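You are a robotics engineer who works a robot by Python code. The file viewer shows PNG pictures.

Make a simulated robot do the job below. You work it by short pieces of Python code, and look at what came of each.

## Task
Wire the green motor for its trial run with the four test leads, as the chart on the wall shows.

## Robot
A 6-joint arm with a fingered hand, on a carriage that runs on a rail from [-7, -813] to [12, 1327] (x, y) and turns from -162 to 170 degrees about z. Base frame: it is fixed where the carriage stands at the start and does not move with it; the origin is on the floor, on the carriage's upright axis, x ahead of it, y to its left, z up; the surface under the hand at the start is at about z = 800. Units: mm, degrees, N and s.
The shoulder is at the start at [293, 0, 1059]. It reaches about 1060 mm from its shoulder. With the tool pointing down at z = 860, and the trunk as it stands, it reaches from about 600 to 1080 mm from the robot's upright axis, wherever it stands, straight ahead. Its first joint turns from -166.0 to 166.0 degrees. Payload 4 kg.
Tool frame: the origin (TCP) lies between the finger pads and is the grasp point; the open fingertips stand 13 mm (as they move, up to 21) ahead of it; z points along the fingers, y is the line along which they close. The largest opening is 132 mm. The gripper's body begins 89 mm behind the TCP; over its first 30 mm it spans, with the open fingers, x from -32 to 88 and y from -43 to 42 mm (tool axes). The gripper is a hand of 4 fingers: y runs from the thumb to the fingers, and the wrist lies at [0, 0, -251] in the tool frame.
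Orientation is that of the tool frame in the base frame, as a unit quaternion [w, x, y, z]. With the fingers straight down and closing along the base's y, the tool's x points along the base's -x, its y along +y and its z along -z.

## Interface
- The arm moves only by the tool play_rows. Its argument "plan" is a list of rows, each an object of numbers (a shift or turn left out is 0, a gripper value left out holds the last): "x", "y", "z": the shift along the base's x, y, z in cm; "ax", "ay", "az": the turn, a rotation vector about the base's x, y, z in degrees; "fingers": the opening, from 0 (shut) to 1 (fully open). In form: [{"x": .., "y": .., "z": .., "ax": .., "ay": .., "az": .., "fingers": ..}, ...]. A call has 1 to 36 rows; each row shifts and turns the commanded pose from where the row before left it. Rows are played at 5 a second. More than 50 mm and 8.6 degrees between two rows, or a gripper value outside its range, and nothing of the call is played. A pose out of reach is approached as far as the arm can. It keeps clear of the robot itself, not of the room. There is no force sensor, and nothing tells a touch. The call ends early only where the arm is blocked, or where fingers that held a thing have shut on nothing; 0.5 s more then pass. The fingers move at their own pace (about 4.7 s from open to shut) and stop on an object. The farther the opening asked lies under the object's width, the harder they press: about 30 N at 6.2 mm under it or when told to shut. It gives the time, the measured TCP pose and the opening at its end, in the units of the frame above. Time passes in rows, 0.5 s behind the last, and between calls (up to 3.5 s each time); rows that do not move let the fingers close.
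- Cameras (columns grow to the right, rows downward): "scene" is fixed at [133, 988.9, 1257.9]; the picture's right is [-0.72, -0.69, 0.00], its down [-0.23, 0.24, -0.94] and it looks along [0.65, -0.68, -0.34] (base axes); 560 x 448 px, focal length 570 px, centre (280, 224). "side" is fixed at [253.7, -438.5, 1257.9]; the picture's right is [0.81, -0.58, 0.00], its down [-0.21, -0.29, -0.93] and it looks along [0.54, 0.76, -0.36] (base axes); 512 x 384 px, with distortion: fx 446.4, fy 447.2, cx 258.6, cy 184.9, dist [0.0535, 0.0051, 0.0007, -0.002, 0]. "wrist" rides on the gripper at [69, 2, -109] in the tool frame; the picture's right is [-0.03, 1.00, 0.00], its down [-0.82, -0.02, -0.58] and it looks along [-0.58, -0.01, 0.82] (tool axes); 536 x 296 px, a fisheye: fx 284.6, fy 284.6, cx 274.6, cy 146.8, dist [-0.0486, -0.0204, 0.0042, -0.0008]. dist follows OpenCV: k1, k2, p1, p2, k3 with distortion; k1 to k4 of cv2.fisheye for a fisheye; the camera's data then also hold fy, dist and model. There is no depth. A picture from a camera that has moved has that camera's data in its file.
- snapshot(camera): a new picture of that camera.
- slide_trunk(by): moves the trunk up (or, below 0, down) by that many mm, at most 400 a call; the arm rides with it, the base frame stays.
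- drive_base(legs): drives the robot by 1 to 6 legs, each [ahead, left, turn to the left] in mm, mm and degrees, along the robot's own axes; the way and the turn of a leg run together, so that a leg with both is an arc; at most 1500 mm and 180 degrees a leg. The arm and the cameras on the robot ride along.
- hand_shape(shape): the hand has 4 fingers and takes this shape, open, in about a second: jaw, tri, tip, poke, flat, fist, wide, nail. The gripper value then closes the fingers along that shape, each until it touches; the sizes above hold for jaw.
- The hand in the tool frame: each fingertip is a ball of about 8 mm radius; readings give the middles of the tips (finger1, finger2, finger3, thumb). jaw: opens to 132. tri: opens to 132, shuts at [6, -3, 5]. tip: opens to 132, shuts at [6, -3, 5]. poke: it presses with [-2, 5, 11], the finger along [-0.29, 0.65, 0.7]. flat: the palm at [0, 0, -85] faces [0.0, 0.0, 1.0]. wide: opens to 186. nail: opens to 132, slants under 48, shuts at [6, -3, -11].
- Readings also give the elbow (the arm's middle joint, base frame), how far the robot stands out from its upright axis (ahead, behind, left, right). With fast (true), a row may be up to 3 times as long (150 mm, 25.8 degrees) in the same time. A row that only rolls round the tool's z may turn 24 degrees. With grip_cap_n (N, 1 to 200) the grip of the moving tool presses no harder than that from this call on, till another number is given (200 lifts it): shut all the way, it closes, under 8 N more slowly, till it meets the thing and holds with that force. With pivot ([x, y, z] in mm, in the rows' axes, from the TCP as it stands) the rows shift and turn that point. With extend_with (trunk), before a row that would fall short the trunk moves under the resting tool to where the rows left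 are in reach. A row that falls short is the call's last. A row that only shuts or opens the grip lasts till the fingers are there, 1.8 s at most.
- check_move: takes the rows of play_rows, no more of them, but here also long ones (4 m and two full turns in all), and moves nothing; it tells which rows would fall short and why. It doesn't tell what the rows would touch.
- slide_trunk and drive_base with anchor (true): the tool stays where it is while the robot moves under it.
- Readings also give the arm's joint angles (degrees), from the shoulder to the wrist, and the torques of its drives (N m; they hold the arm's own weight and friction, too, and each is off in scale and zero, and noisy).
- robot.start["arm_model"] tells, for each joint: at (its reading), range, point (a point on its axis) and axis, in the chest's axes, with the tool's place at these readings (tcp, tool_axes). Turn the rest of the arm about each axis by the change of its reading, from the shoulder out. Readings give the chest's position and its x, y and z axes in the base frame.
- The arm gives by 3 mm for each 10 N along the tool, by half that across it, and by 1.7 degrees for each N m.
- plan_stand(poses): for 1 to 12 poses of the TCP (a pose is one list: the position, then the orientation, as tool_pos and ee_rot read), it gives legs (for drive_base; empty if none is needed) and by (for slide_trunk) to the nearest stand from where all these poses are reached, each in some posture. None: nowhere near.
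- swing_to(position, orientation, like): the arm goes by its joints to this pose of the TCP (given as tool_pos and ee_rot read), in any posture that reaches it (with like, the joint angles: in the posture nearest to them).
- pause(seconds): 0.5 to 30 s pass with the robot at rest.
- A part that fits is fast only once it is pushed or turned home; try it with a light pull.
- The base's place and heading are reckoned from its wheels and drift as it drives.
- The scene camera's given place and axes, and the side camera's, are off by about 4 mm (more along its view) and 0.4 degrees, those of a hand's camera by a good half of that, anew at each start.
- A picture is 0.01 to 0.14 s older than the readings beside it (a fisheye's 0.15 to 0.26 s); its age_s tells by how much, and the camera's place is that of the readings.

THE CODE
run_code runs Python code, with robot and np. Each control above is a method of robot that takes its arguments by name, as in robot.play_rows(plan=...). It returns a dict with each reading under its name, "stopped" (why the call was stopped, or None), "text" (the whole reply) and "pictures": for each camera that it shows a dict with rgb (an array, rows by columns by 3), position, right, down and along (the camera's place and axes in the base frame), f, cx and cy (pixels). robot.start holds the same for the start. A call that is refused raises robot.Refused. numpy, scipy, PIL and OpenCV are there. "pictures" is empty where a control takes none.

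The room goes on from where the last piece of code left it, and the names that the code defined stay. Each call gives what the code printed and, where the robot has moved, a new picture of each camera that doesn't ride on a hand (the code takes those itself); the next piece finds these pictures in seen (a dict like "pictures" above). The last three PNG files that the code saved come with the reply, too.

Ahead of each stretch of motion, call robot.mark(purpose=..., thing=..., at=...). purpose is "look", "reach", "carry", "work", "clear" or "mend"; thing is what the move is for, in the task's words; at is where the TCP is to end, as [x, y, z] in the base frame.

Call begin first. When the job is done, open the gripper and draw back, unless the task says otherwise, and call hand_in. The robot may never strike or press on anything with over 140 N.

Request:
begin()

```text
The code runs in /workdir/runs/start0.
clock: 0.0
tool_pos: [593.0, 457.0, 1089.1]
ee_rot: [0.0, 0.0, 1.0, 0.0]
opening: 131.7
shape: jaw
fingertips: [[18.0, 73.9, 4.6], [-18.7, 73.3, 5.1], [-18.2, -74.4, 5.2], [17.7, -73.8, 5.0]]
joint angles: [-56.8, 20.0, 0.0, 91.8, 0.0, 68.2, -33.2]
joint torques: [0.03, -20.31, -0.85, -8.6, 0.04, 0.0, -0.03]
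elbow: [393.3, 151.9, 1445.1]
trunk travel left (down, up): [-374.0, 254.0]
robot x, y, heading: [4.0, -0.7, 0.3]
stands out: [650.0, 300.0, 1558.0, 1044.0]
chest position: [292.4, -0.8, 1059.5]
chest axes: [[1.0, 0.0, 0.0], [0.0, 1.0, 0.0], [0.0, 0.0, 1.0]]
at 0 s; pictures: scene, side
```

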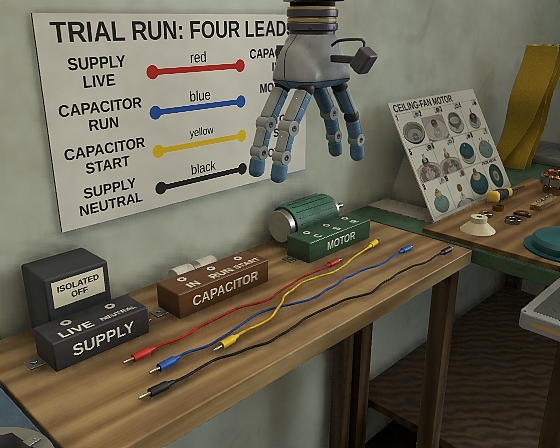

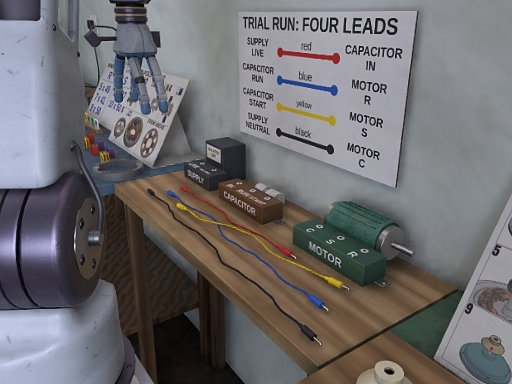

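```python
import cv2
from PIL import Image
print(robot.start.keys())
print(robot.start['arm_model'])
P={}
for c in ['scene','side','wrist']:
    r=robot.snapshot(camera=c)
    p=r['pictures'][c]; P[c]=p
    print(c,{k:v for k,v in p.items() if k!='rgb'})
    Image.fromarray(p['rgb']).resize((p['rgb'].shape[1]*3,p['rgb'].shape[0]*3),Image.LANCZOS).save(c+'.png')
print(r['text'])
```

```text
dict_keys(['stopped', 'text', 'clock', 'tool_pos', 'ee_rot', 'opening', 'shape', 'fingertips', 'joint angles', 'joint torques', 'elbow', 'trunk travel left (down, up)', 'robot x, y, heading', 'stands out', 'chest position', 'chest axes', 'pictures', 'arm_model'])
{'at': [-56.78, 19.96, 0.0, 91.83, 0.0, 68.21, -33.22], 'range': [[-164.0, 164.0], [-84.0, 118.0], [0.0, 0.0], [2.0, 147.0], [-164.0, 164.0], [-115.0, 115.0], [-172.0, 172.0]], 'point': [[0.0, 0.0, -162.5], [0.0, 0.0, 0.0], [23.8, 36.3, 119.6], [99.9, 152.6, 384.9], [169.3, 258.5, 377.4], [299.3, 457.1, 282.5], [299.3, 457.1, 212.5]], 'axis': [[0.0, 0.0, -1.0], [-0.8366, 0.5478, 0.0], [0.0, 0.0, 0.0], [-0.8366, 0.5478, 0.0], [0.5087, 0.7768, -0.3711], [-0.8366, 0.5478, 0.0], [0.0001, 0.0, -1.0]], 'slides': [False, False, False, False, False, False, False], 'tcp': [299.3, 457.1, 31.2], 'tool_axes': [[-1.0, -0.0001, -0.0001], [-0.0001, 1.0, 0.0], [0.0001, 0.0, -1.0]]}
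scene {'position': array([ 133. ,  988.9, 1257.9]), 'right': array([-0.7193, -0.6947,  0.    ]), 'down': array([-0.2334,  0.2416, -0.9419]), 'along': array([ 0.6543, -0.6775, -0.3359]), 'f': 570.2, 'cx': 280.0, 'cy': 224.0, 'age_s': 0.029}
side {'position': array([ 253.7, -438.5, 1257.9]), 'right': array([ 0.8125, -0.583 ,  0.    ]), 'down': array([-0.2085, -0.2906, -0.9338]), 'along': array([ 0.5444,  0.7587, -0.3577]), 'f': 446.4, 'cx': 258.6, 'cy': 184.9, 'fy': 447.2, 'dist': array([ 0.0535,  0.0051,  0.0007, -0.002 ,  0.    ]), 'model': 'radial', 'age_s': 0.033}
wrist {'position': array([ 522.3,  459.9, 1199.1]), 'right': array([ 0.0244,  0.9997, -0.0014]), 'down': array([ 0.8164, -0.019 ,  0.5772]), 'along': array([ 0.577 , -0.0152, -0.8166]), 'f': 284.6, 'cx': 274.6, 'cy': 146.8, 'fy': 284.6, 'dist': array([-0.0486, -0.0204,  0.0042, -0.0008]), 'model': 'fisheye', 'age_s': 0.228}
taken
at 0 s; pictures: scene.png, side.png, wrist.png
```

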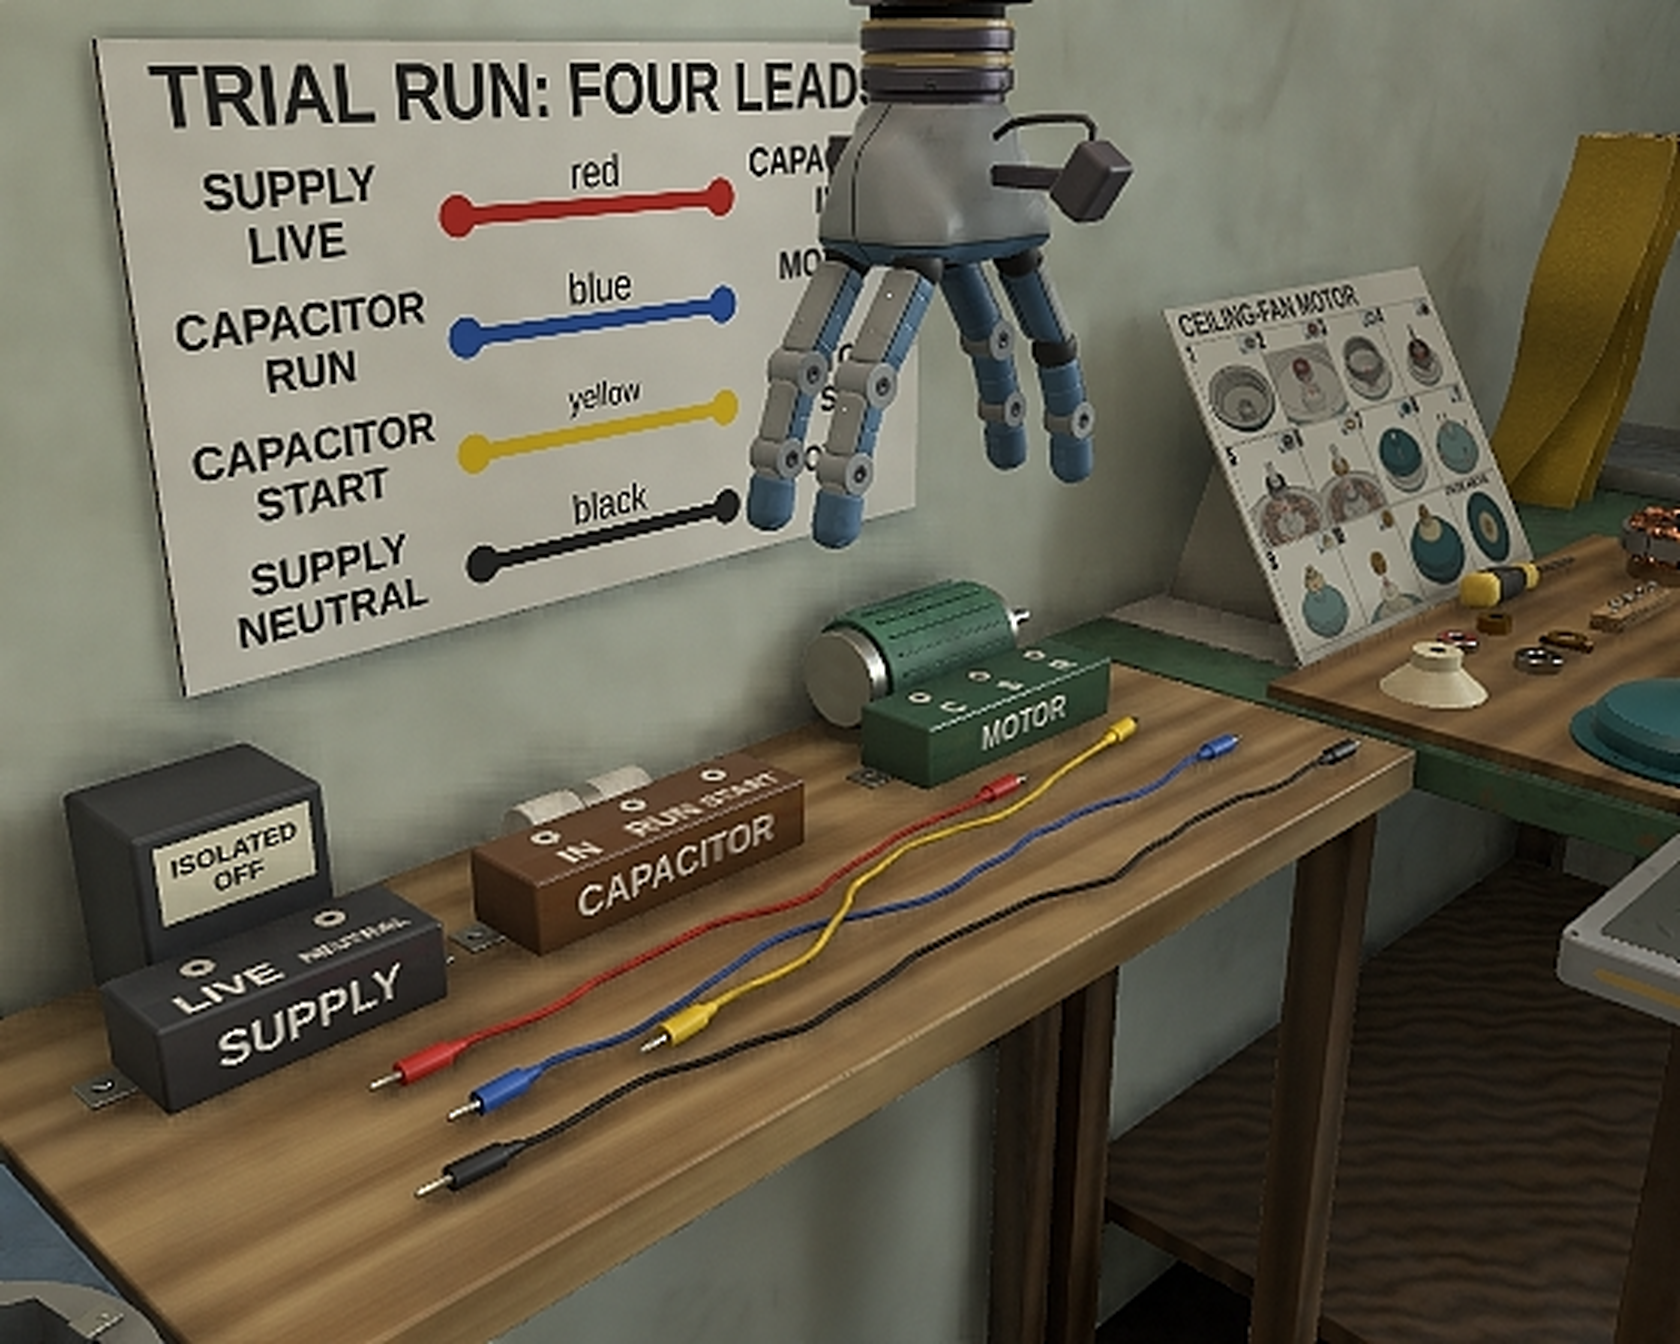

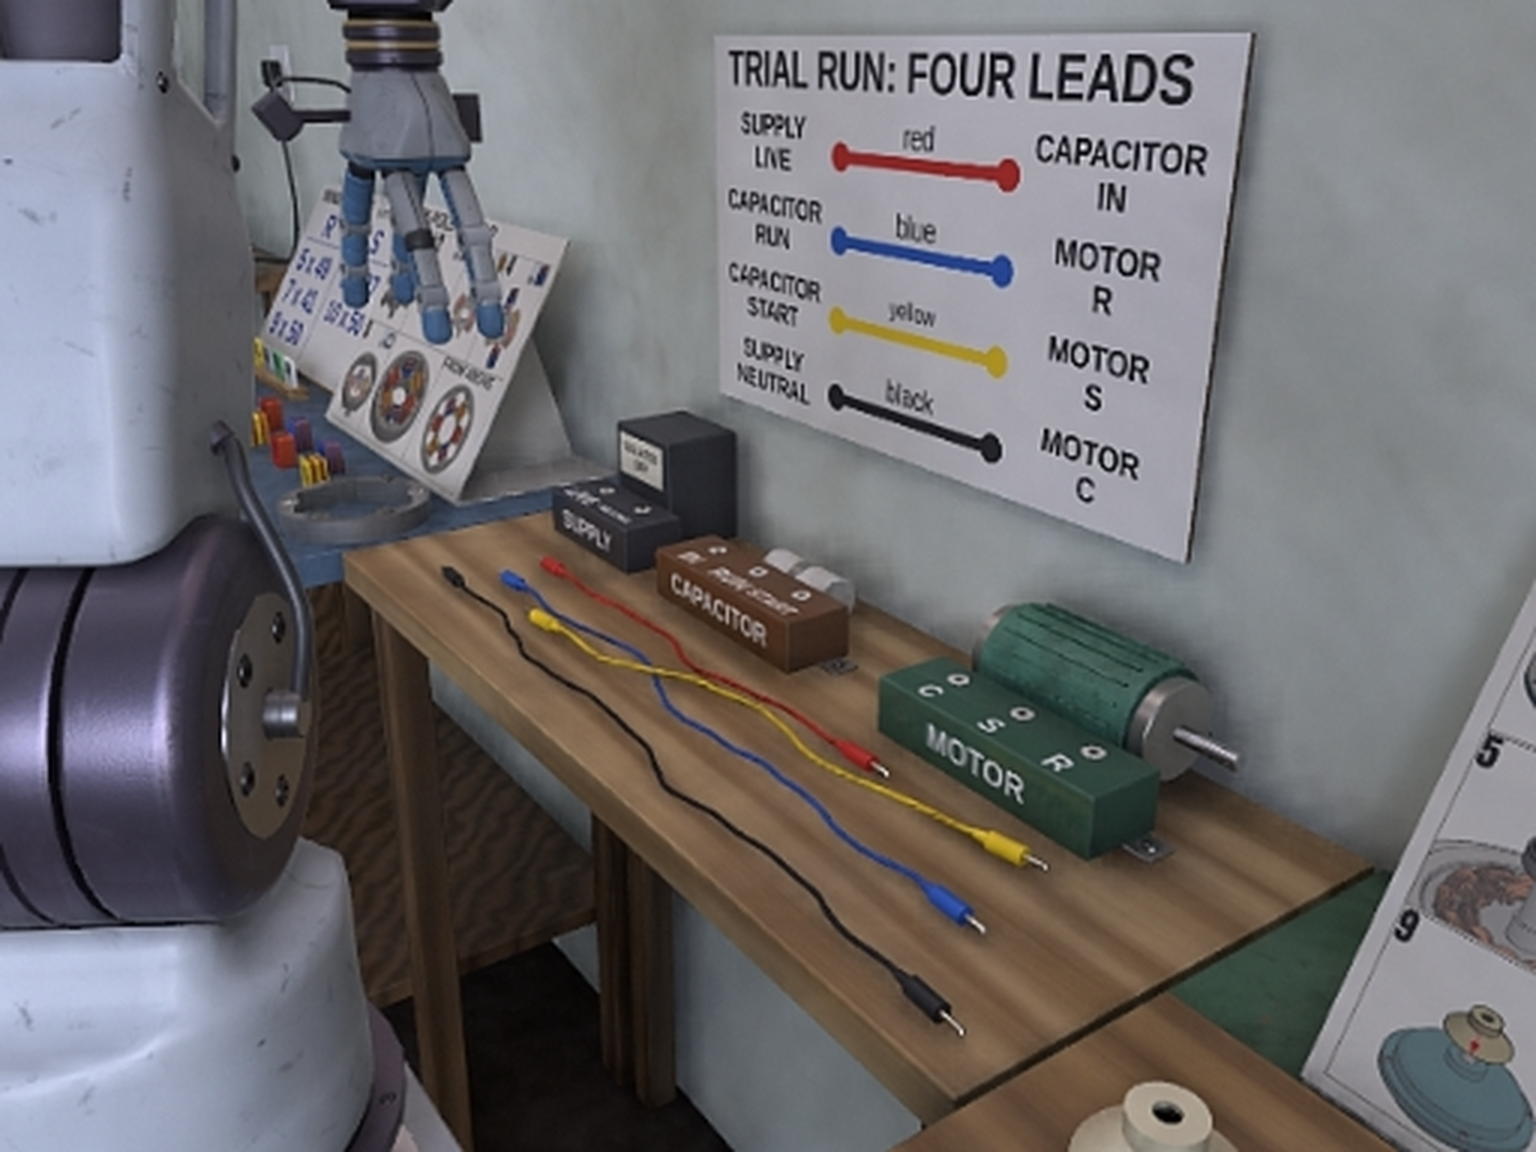

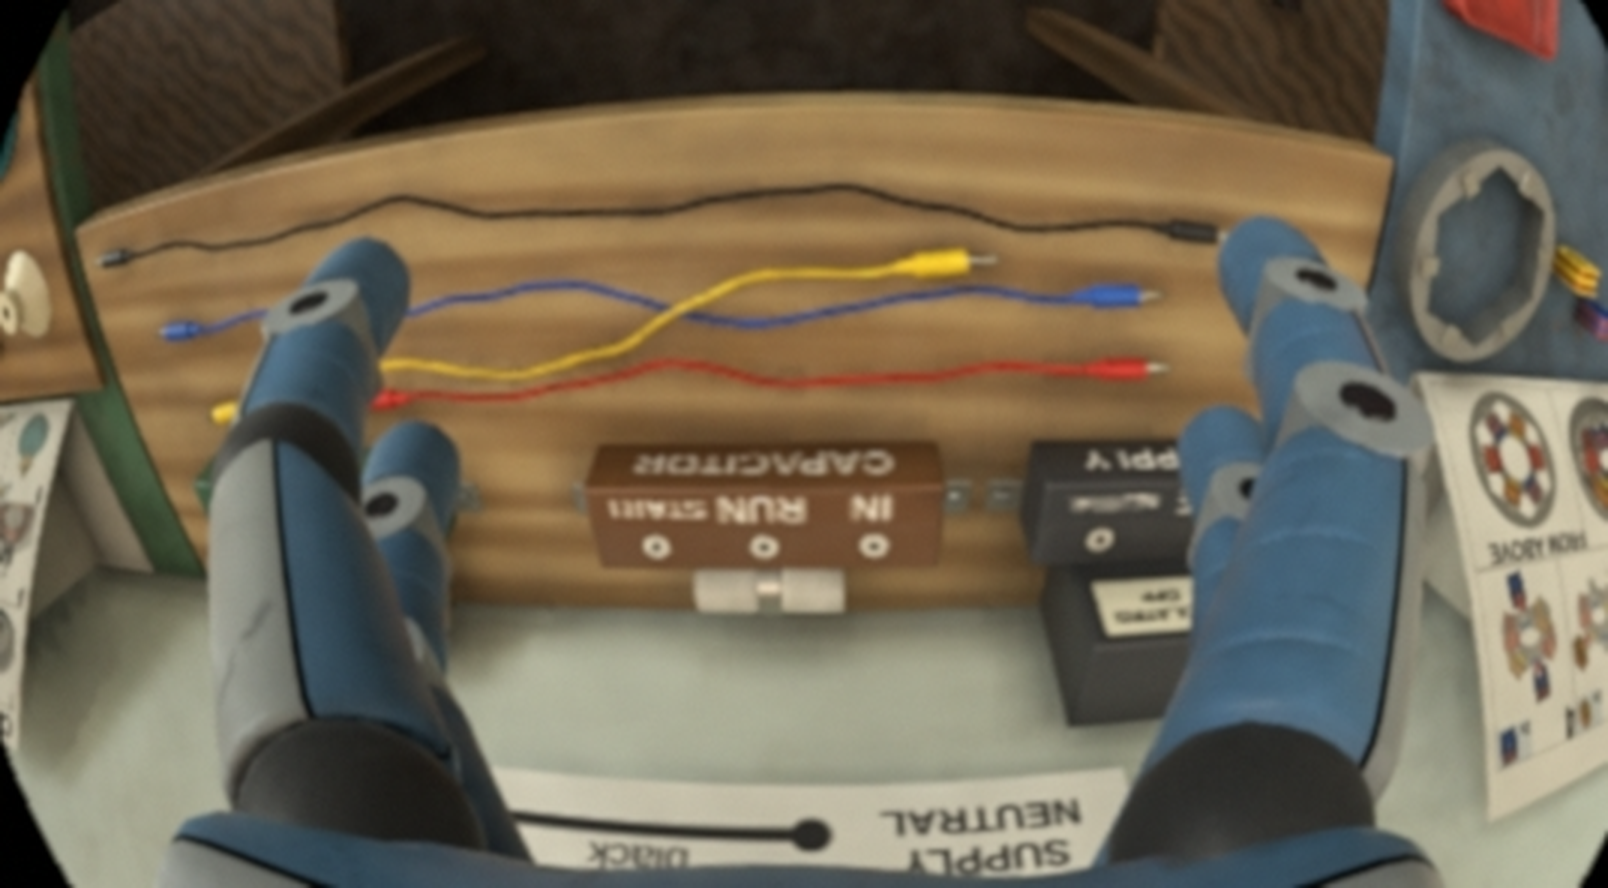

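```python
from scipy.spatial.transform import Rotation as Rot
from scipy.optimize import least_squares
from PIL import ImageDraw
def Rm(p): 
    M=np.array([p['right'],p['down'],p['along']]); u,s,vt=np.linalg.svd(M); return u@vt
def Km(p): return np.array([[p['f'],0,p['cx']],[0,p.get('fy',p['f']),p['cy']],[0,0,1.]])
def proj(p,X):
    X=np.atleast_2d(np.array(X,float)); Xc=(X-p['position'])@Rm(p).T
    m=p.get('model')
    if m=='fisheye':
        r=np.hypot(Xc[:,0],Xc[:,1]); th=np.arctan2(r,Xc[:,2]); k=p['dist']
        td=th*(1+k[0]*th**2+k[1]*th**4+k[2]*th**6+k[3]*th**8)
        uv=np.c_[p['f']*td*Xc[:,0]/r+p['cx'],p['fy']*td*Xc[:,1]/r+p['cy']]
    elif m=='radial':
        uv=cv2.projectPoints(Xc,np.zeros(3),np.zeros(3),Km(p),np.array(p['dist'],float))[0][:,0]
    else:
        uv=Xc[:,:2]/Xc[:,2:]*p['f']+[p['cx'],p['cy']]
    return uv
def ray(p,uv):
    a=np.array(uv,float).reshape(1,1,2); m=p.get('model')
    if m=='fisheye': n=cv2.fisheye.undistortPoints(a,Km(p),np.array(p['dist'],float))[0,0]
    elif m=='radial': n=cv2.undistortPoints(a,Km(p),np.array(p['dist'],float))[0,0]
    else: n=(a[0,0]-[p['cx'],p['cy']])/p['f']
    d=Rm(p).T@np.r_[n,1]; return d/np.linalg.norm(d)
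def onz(p,uv,z):
    d=ray(p,uv); return p['position']+d*(z-p['position'][2])/d[2]
def tri(obs):
    A=np.zeros((3,3));b=np.zeros(3)
    for p,uv in obs:
        d=ray(p,uv); M=np.eye(3)-np.outer(d,d); A+=M;b+=M@p['position']
    X=np.linalg.solve(A,b)
    return X,[np.round(proj(p,X)[0]-uv,1) for p,uv in obs]
def snap(c,n=1):
    ps=[robot.snapshot(camera=c)['pictures'][c] for i in range(n)]
    p=dict(ps[-1]); p['rgb']=np.clip(np.mean([q['rgb'].astype(float) for q in ps],0)+.5,0,255).astype(np.uint8); return p
def crop(p,x0,y0,x1,y1,s=8,name=None,pts=None,grid=10,gamma=1.0):
    # pixel-centre convention: coordinate u is centre of column u
    a=p['rgb']
    if gamma!=1: a=(255*(a/255.)**gamma).astype(np.uint8)
    im=Image.fromarray(a).crop((x0,y0,x1,y1)).resize(((x1-x0)*s,(y1-y0)*s),Image.BICUBIC)
    d=ImageDraw.Draw(im)
    if grid:
        for x in range(-(-x0//grid)*grid,x1,grid):
            X=(x-x0+.5)*s; d.line([X,0,X,8],fill='yellow'); d.text((X+2,8),str(x),fill='yellow')
            for y in range(-(-y0//grid)*grid,y1,grid):
                Y=(y-y0+.5)*s; d.point([X,Y],fill='cyan')
        for y in range(-(-y0//grid)*grid,y1,grid):
            Y=(y-y0+.5)*s; d.line([0,Y,8,Y],fill='yellow'); d.text((10,Y-5),str(y),fill='yellow')
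    if pts is not None:
        for u,v in pts:
            X=(u-x0+.5)*s;Y=(v-y0+.5)*s; d.line([X-4,Y,X+4,Y],fill='magenta'); d.line([X,Y-4,X,Y+4],fill='magenta')
    if name: im.save(name)
    return im
P0={c:snap(c,8) for c in ['scene','side','wrist']}
crop(P0['scene'],20,280,240,420,7,'a.png')
crop(P0['scene'],270,190,480,300,7,'b.png')
crop(P0['side'],260,200,420,360,8,'c.png')
```

```text
at 0 s; pictures: a.png, b.png, c.png
```

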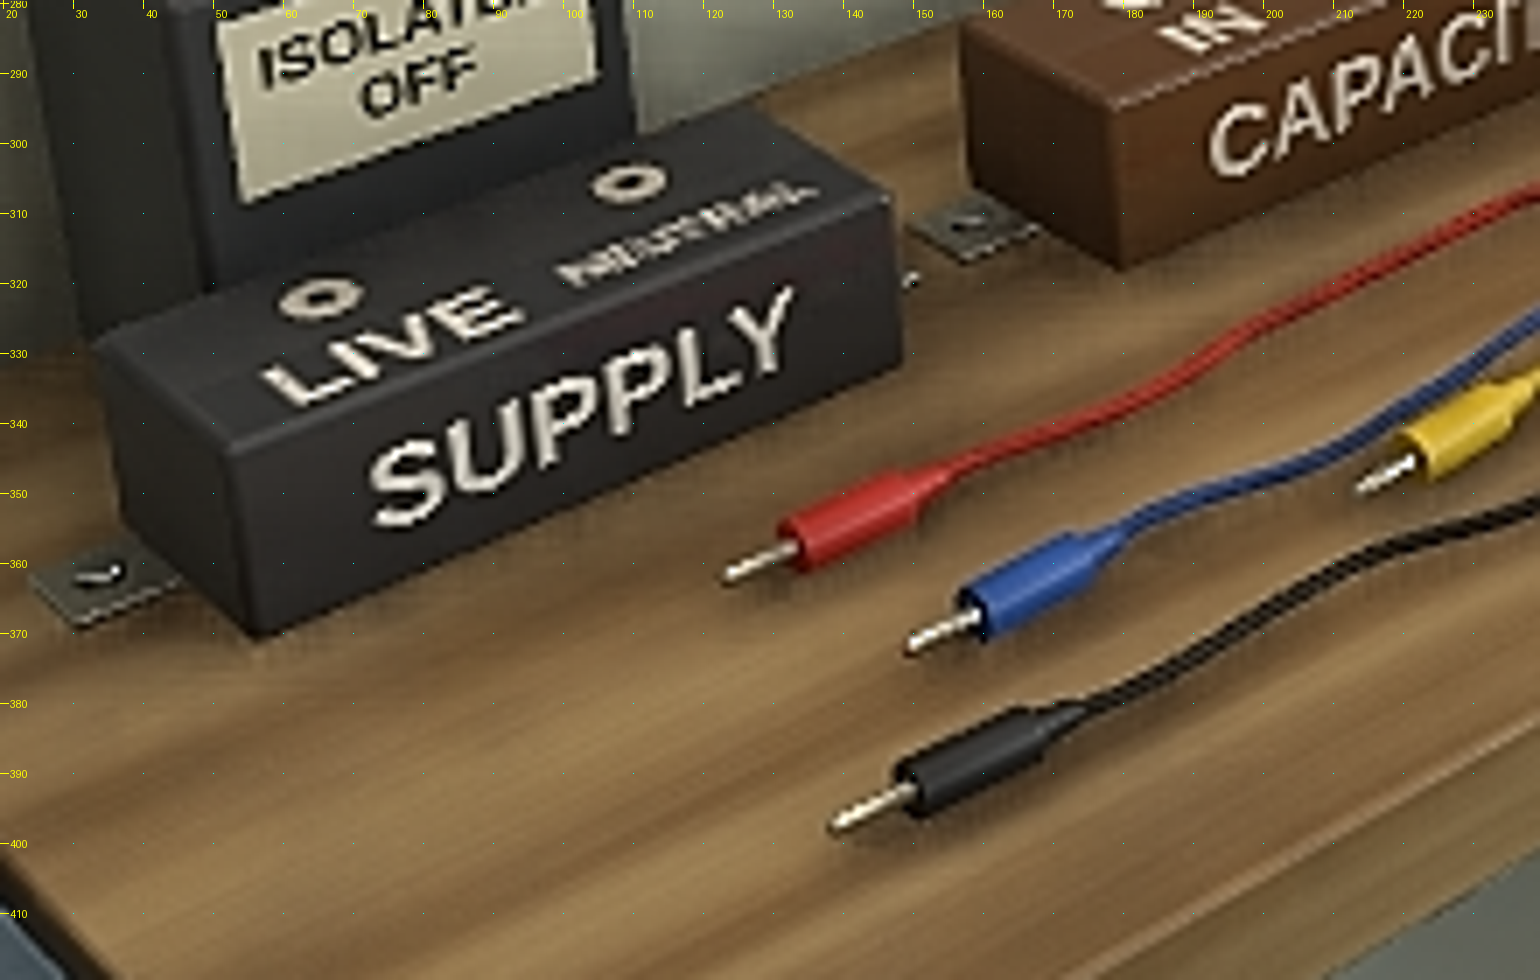

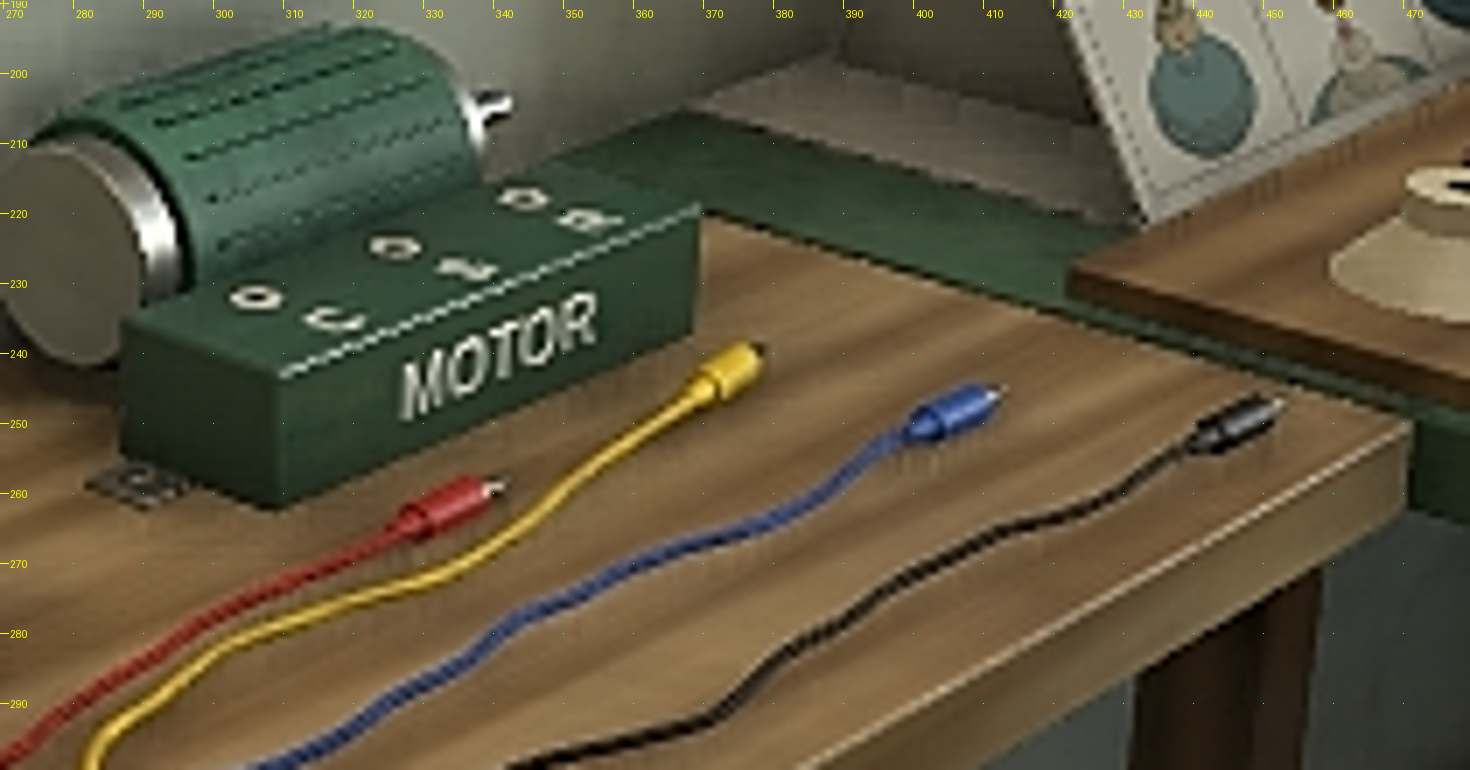

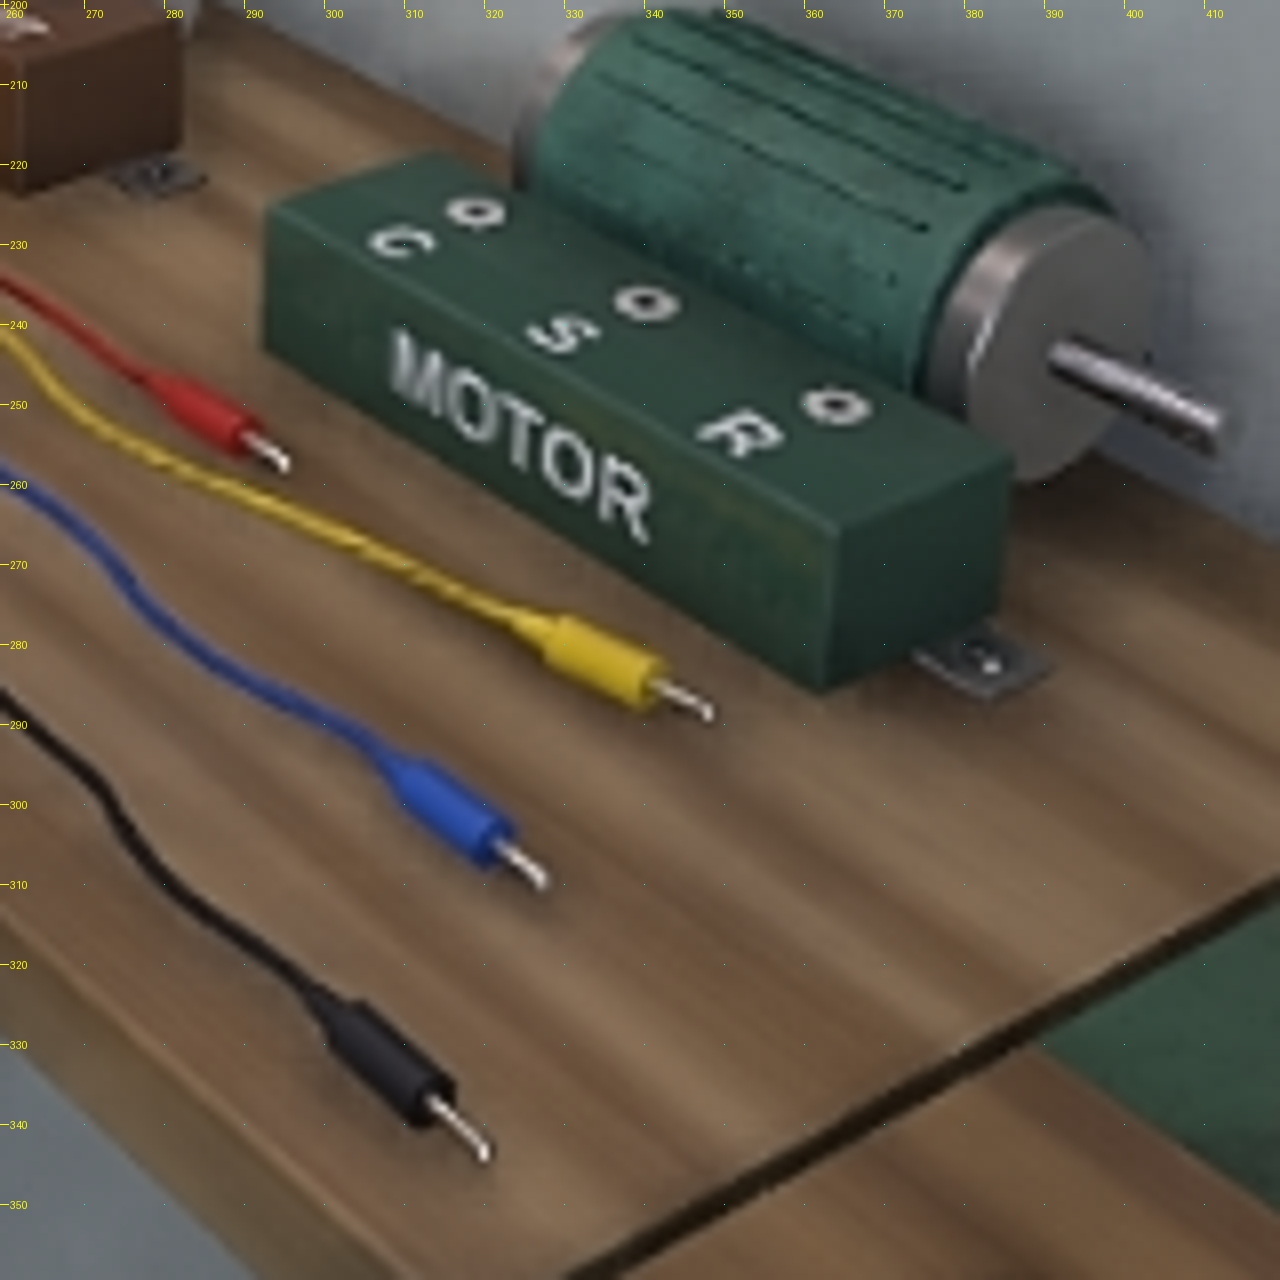

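```python
crop(P0['scene'],150,240,290,330,10,'a.png')
crop(P0['side'],135,130,295,230,9,'b.png')
crop(P0['wrist'],190,60,420,215,7,'c.png')
```

```text
at 0 s; pictures: a.png, b.png, c.png
```

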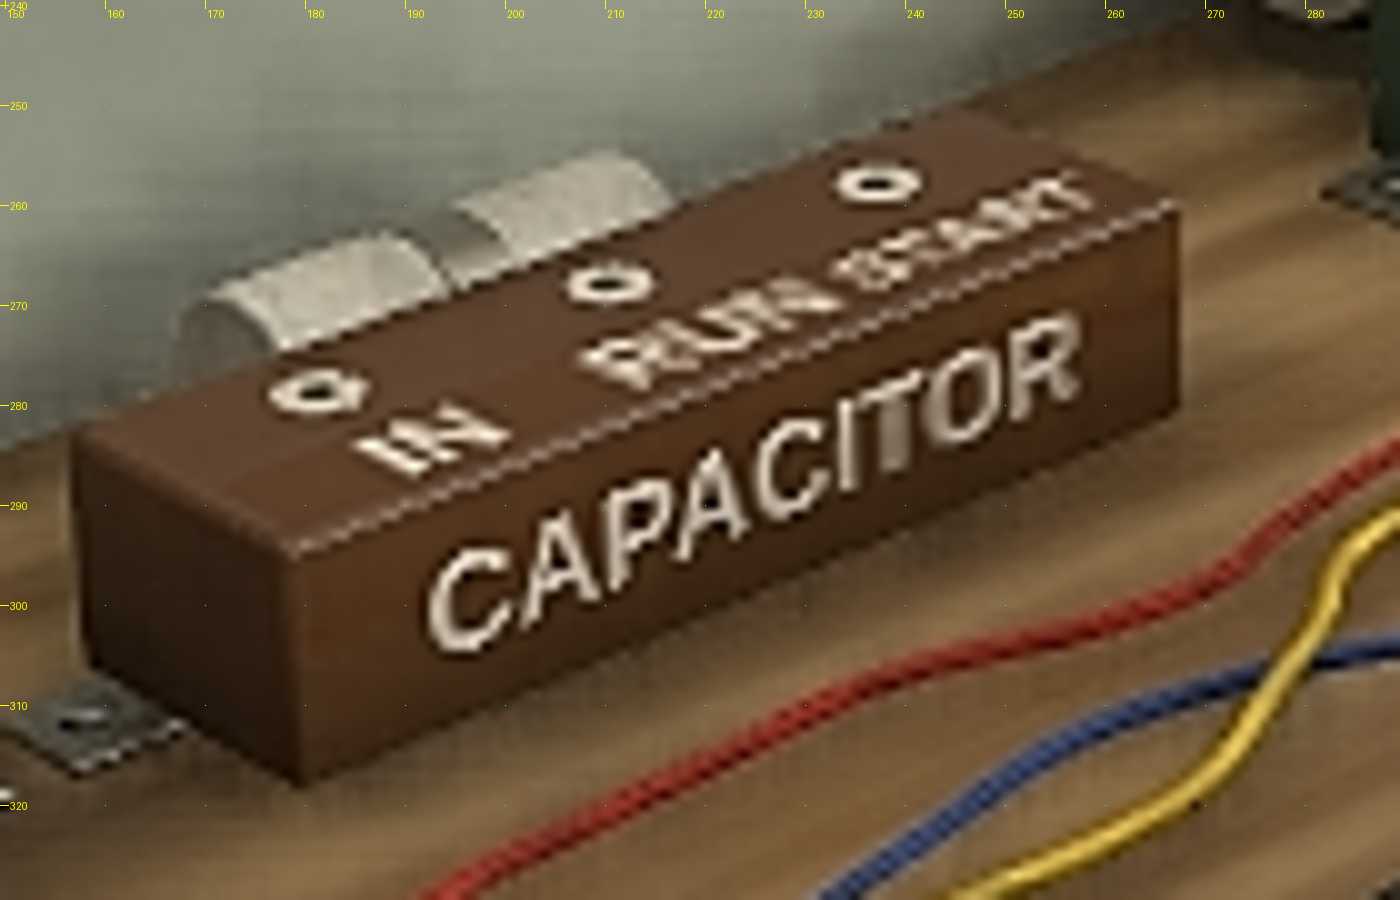

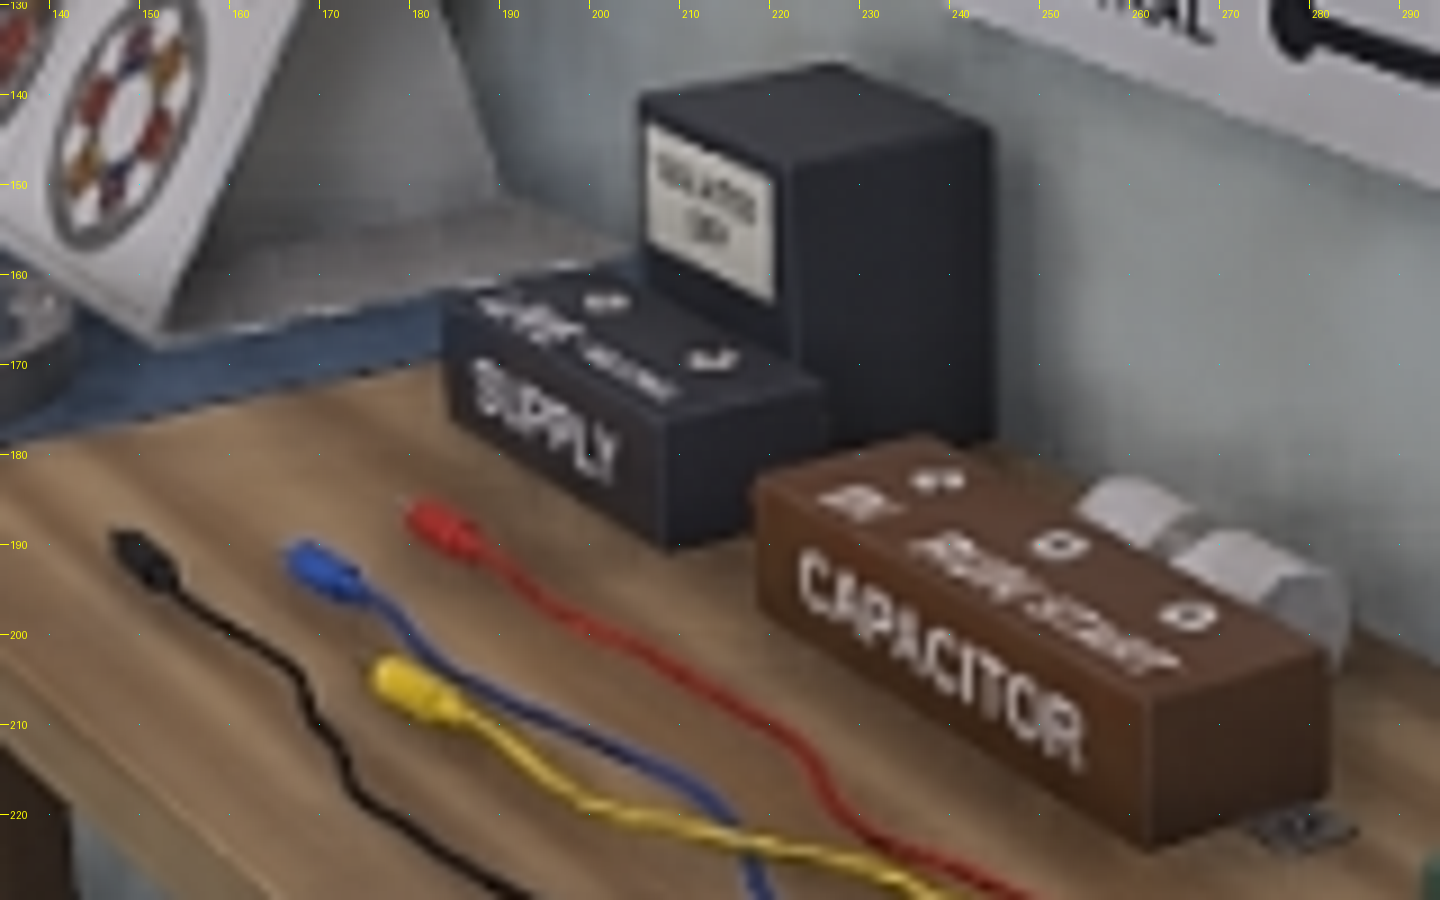

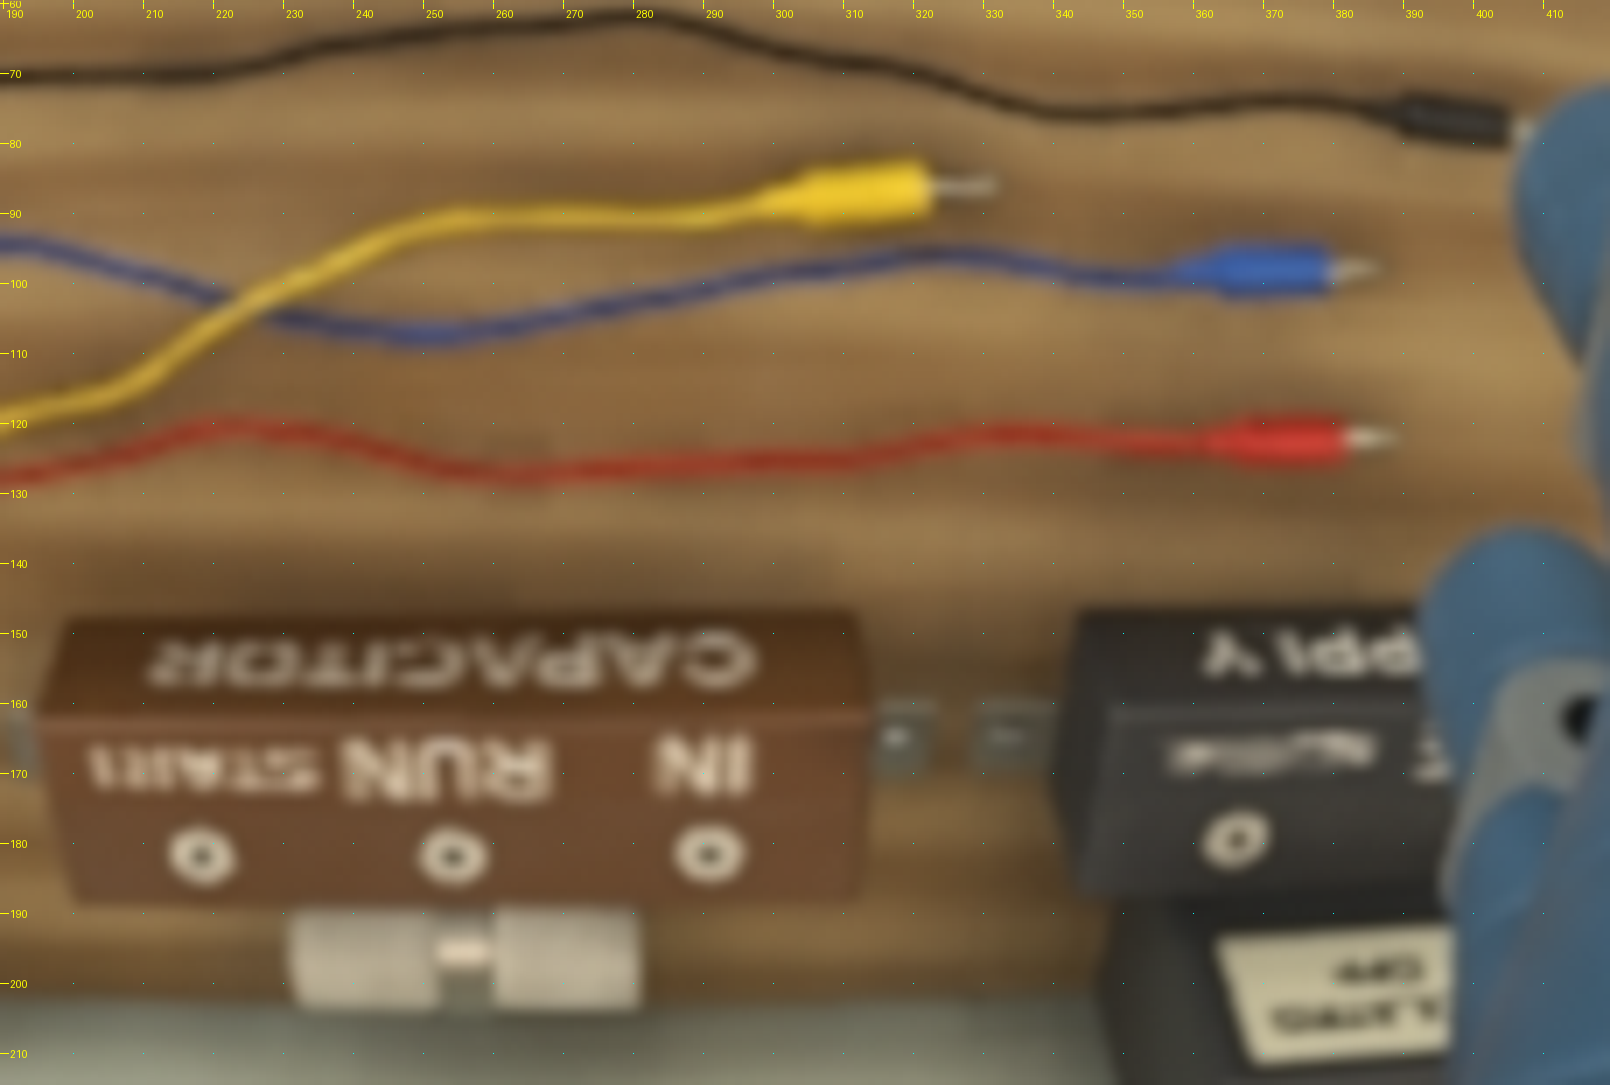

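```python
np.set_printoptions(precision=2,suppress=True,linewidth=150)
def cv(x0,y0,s): return lambda X,Y:(x0+X/s-.5,y0+Y/s-.5)
sa=cv(20,280,7); sb=cv(270,190,7); sc=cv(150,240,10); da=cv(260,200,8); db=cv(135,130,9); wa=cv(190,60,7)
OB={
'LIVE':dict(scene=sa(321,298),side=db(606,300)),
'NEUTRAL':dict(scene=sa(630,184),side=db(713,358),wrist=wa(1237,839)),
'IN':dict(scene=sc(319,391),side=db(938,480),wrist=wa(710,854)),
'RUN':dict(scene=sc(610,284),side=db(1059,545),wrist=wa(453,856)),
'START':dict(scene=sc(878,184),side=db(1189,615),wrist=wa(202,856)),
'C':dict(scene=sb(257,297),side=da(476,211)),
'S':dict(scene=sb(395,247),side=da(646,302)),
'R':dict(scene=sb(523,198),side=da(837,405)),
'redLtip':dict(scene=sa(722,579),wrist=wa(1398,437)),
'redLface':dict(scene=sa(792,547),wrist=wa(1346,439)),
'blueLtip':dict(scene=sa(906,649),wrist=wa(1381,267)),
'blueLface':dict(scene=sa(975,615),wrist=wa(1330,269)),
'yelLtip':dict(scene=sa(1354,491),wrist=wa(999,185)),
'yelLface':dict(scene=sa(1414,459),wrist=wa(930,188)),
'blkLface':dict(scene=sa(911,790),wrist=wa(1509,128)),
'capFLb':dict(scene=sc(301,788),side=db(759,609),wrist=wa(857,610)),
'capFRb':dict(scene=sc(1181,408),side=db(1150,852),wrist=wa(68,618)),
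'capFRt':dict(scene=sc(1178,203),side=db(1149,697),wrist=wa(37,722)),
'capFLt':dict(scene=sc(291,552),side=db(755,486),wrist=wa(872,716)),
'motFLb':dict(scene=sb(279,511),side=da(264,349)),
'motFLt':dict(scene=sb(280,377),side=da(265,208)),
'motFRt':dict(scene=sb(701,205),side=da(835,529)),
'motFRb':dict(scene=sb(694,331),side=da(823,694)),
'supFRb':dict(scene=sa(903,367),side=db(668,553),wrist=wa(1078,609)),
'supFLb':dict(scene=sa(257,642),side=db(449,418)),
'tabFR':dict(scene=sb(1411,424),side=(958/3-.33,1100/3-.33)),
'towFRt':dict(scene=(320/3-.33,784/3-.33),side=db(790,164)),
'towFLt':dict(scene=(135/3-.33,838/3-.33),side=db(639,97)),
'towBRt':dict(scene=(246/3-.33,743/3-.33),side=db(993,128)),
'chartBL':dict(scene=(187/3-.33,696/3-.33),side=(722/3-.33,392/3-.33)),
'chartTL':dict(scene=(96/3-.33,39/3-.33),side=(716/3-.33,37/3-.33)),
'chartBR':dict(scene=(915/3-.33,508/3-.33),side=(1187/3-.33,563/3-.33)),
}
for k,o in OB.items():
    X,e=tri([(P0[c],np.array(uv)) for c,uv in o.items()]); print(k,X,e)
```

```text
LIVE [853.37 683.14 848.4 ] [array([1. , 2.3]), array([ 0.5, -1.1])]
NEUTRAL [850.49 612.47 846.79] [array([2.2, 3.4]), array([-0.1, -0.6]), array([0.4, 2.7])]
IN [848.46 479.61 847.5 ] [array([2.2, 3.3]), array([-0. , -0.8]), array([0.4, 2.7])]
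RUN [847.98 417.61 847.28] [array([2.1, 3.1]), array([-0. , -0.9]), array([0.3, 2.7])]
START [847.23 355.71 847.47] [array([2., 3.]), array([-0., -1.]), array([0.3, 2.6])]
C [847.32 169.76 849.29] [array([0.9, 2. ]), array([ 0.9, -2. ])]
S [846.66 108.02 849.17] [array([0.9, 1.9]), array([ 0.9, -2. ])]
R [846.3   45.96 849.22] [array([0.9, 1.9]), array([ 1. , -2.3])]
redLtip [755.79 650.31 810.64] [array([3.2, 2.4]), array([1.5, 2.9])]
redLface [755.08 635.36 811.83] [array([2.8, 2.1]), array([1.4, 2.6])]
blueLtip [710.6  637.75 810.07] [array([3.4, 2.2]), array([1.7, 3. ])]
blueLface [709.73 623.4  811.87] [array([2.8, 1.8]), array([1.4, 2.5])]
yelLtip [690.72 543.82 812.5 ] [array([2.8, 1.4]), array([1.6, 2.5])]
yelLface [690.67 528.33 813.49] [array([2.5, 1.2]), array([1.4, 2.3])]
blkLface [672.33 663.34 811.65] [array([2.8, 1.7]), array([1.3, 2.3])]
capFLb [808.21 516.83 803.92] [array([2., 3.]), array([-0.2, -0.7]), array([0.1, 2.6])]
capFRb [806.93 318.85 803.47] [array([1.9, 3. ]), array([-0.3, -1. ]), array([-0.1,  2.8])]
capFRt [806.95 320.22 845.61] [array([1.5, 2.6]), array([-0.4, -0.6]), array([-0.2,  2.9])]
capFLt [808.48 515.8  844.43] [array([1.9, 3.6]), array([ 0. , -1.2]), array([-0.1,  2.3])]
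motFLb [806.72 205.23 805.54] [array([1. , 1.8]), array([ 0.9, -1.7])]
motFLt [806.46 206.45 846.56] [array([0.9, 1.8]), array([ 0.8, -1.7])]
motFRt [804.94   9.51 848.18] [array([0.9, 1.8]), array([ 1. , -2.2])]
motFRb [805.28   8.84 806.14] [array([0.9, 1.7]), array([ 1. , -2.1])]
supFRb [810.2  573.96 802.51] [array([2.2, 3. ]), array([-0.1, -0.6]), array([0.4, 2.6])]
supFLb [813.32 722.05 804.07] [array([1.1, 2.4]), array([ 0.5, -1.1])]
tabFR [611.86 -86.47 802.67] [array([1.1, 1.2]), array([ 1.3, -2.1])]
towFRt [874.55 598.94 911.03] [array([0.8, 2.1]), array([ 0.4, -1.2])]
towFLt [875.15 694.29 912.03] [array([1.1, 2.9]), array([ 0.5, -1.4])]
towBRt [950.62 598.72 911.1 ] [array([0.9, 2.5]), array([ 0.4, -1.4])]
chartBL [953.55 626.   944.54] [array([0.9, 2.6]), array([ 0.4, -1.4])]
chartTL [ 953.04  627.52 1263.42] [array([0.5, 3.7]), array([-0.1, -1.9])]
chartBR [945.77  66.99 945.13] [array([0.6, 1.7]), array([ 0.7, -2. ])]
at 0 s; pictures: none, as the robot has not moved
```

```python
def adj(p,d):
    q=dict(p); R=Rm(p)@Rot.from_rotvec(np.radians(d[3:6])).as_matrix().T
    q['position']=p['position']+d[:3]; q['right'],q['down'],q['along']=R; return q
names=list(OB.keys())
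X0=np.array([tri([(P0[c],np.array(uv)) for c,uv in OB[k].items()])[0] for k in names])
SOCK=['LIVE','NEUTRAL','IN','RUN','START','C','S','R']
cams=['scene','side','wrist']
def res(v):
    C={c:adj(P0[c],v[6*i:6*i+6]) for i,c in enumerate(cams)}; X=v[18:].reshape(-1,3); r=[]
    for k,x in zip(names,X):
        s=.2 if k in SOCK else .6
        for c,uv in OB[k].items(): r+=list((proj(C[c],x)[0]-uv)/s)
        if k.endswith('b') or k=='tabFR': r.append((x[2]-800.5)/1.0)
    zs=X[:8,2]; r+=list((zs-zs.mean())/.1)
    r+=list(v[:18]/np.array([4,4,4,.4,.4,.4]*2+[2,2,2,.25,.25,.25]))
    return np.array(r)
s=least_squares(res,np.r_[np.zeros(18),X0.ravel()])
print(s.cost,s.x[:18].reshape(3,6))
C0={c:adj(P0[c],s.x[6*i:6*i+6]) for i,c in enumerate(cams)}
XW=dict(zip(names,s.x[18:].reshape(-1,3)))
for k in names: print(k,XW[k])
def ortho(p,z,x0=600,x1=960,y0=-100,y1=760,s=2,name=None,grid=50,gamma=1.):
    ys=y1-(np.arange(int((y1-y0)*s))+.5)/s; xs=x1-(np.arange(int((x1-x0)*s))+.5)/s
    YY,XX=np.meshgrid(ys,xs); uv=proj(p,np.c_[XX.ravel(),YY.ravel(),np.full(XX.size,z)]).reshape(*XX.shape,2).astype(np.float32)
    a=cv2.remap(p['rgb'],uv[...,0],uv[...,1],cv2.INTER_CUBIC)
    if gamma!=1: a=(255*(a/255.)**gamma).astype(np.uint8)
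    im=Image.fromarray(a); d=ImageDraw.Draw(im)
    for y in range(int(-(-y0//grid)*grid),int(y1),grid):
        d.text(((y1-y)*s+2,2),str(y),fill='yellow')
        for x in range(int(-(-x0//grid)*grid),int(x1),grid):
            U,V=(y1-y)*s,(x1-x)*s; d.line([U-2,V,U+2,V],fill='cyan'); d.line([U,V-2,U,V+2],fill='cyan')
    for x in range(int(-(-x0//grid)*grid),int(x1),grid): d.text((2,(x1-x)*s-5),str(x),fill='yellow')
    if name: im.save(name)
    return im
ortho(C0['scene'],804,name='a.png');ortho(C0['side'],804,name='b.png');ortho(C0['wrist'],804,name='c.png')
```

```text
10.36868857532656 [[-0.08 -1.6  -1.71  0.09  0.52 -0.08]
 [-1.04 -0.27  0.8   0.    0.13  0.06]
 [ 0.28  0.47  0.42  0.08 -0.04  0.02]]
LIVE [848.08 682.64 844.52]
NEUTRAL [847.36 612.88 844.48]
IN [846.   480.14 844.52]
RUN [845.35 418.23 844.49]
START [844.76 356.32 844.5 ]
C [842.87 170.36 844.53]
S [842.22 108.64 844.51]
R [841.92  46.58 844.5 ]
redLtip [754.78 650.68 805.66]
redLface [754.06 635.61 806.65]
blueLtip [709.54 638.2  805.03]
blueLface [708.6  623.71 806.63]
yelLtip [690.14 543.69 806.21]
yelLface [690.2  528.04 806.98]
blkLface [670.78 663.86 806.93]
capFLb [805.59 517.5  800.85]
capFRb [804.37 319.58 800.39]
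capFRt [804.45 320.9  842.39]
capFLt [805.76 516.47 842.29]
motFLb [802.15 205.96 800.88]
motFLt [801.93 207.13 842.28]
motFRt [800.75  10.24 843.56]
motFRb [801.14   9.72 800.99]
supFRb [807.17 574.61 800.14]
supFLb [807.87 721.57 800.65]
tabFR [607.66 -85.56 799.55]
towFRt [869.4  598.61 906.79]
towFLt [870.12 693.68 908.47]
towBRt [945.45 598.24 906.71]
chartBL [948.46 625.37 940.08]
chartTL [ 949.73  626.09 1258.35]
chartBR [941.58  67.24 940.02]
at 0 s; pictures: a.png, b.png, c.png
```

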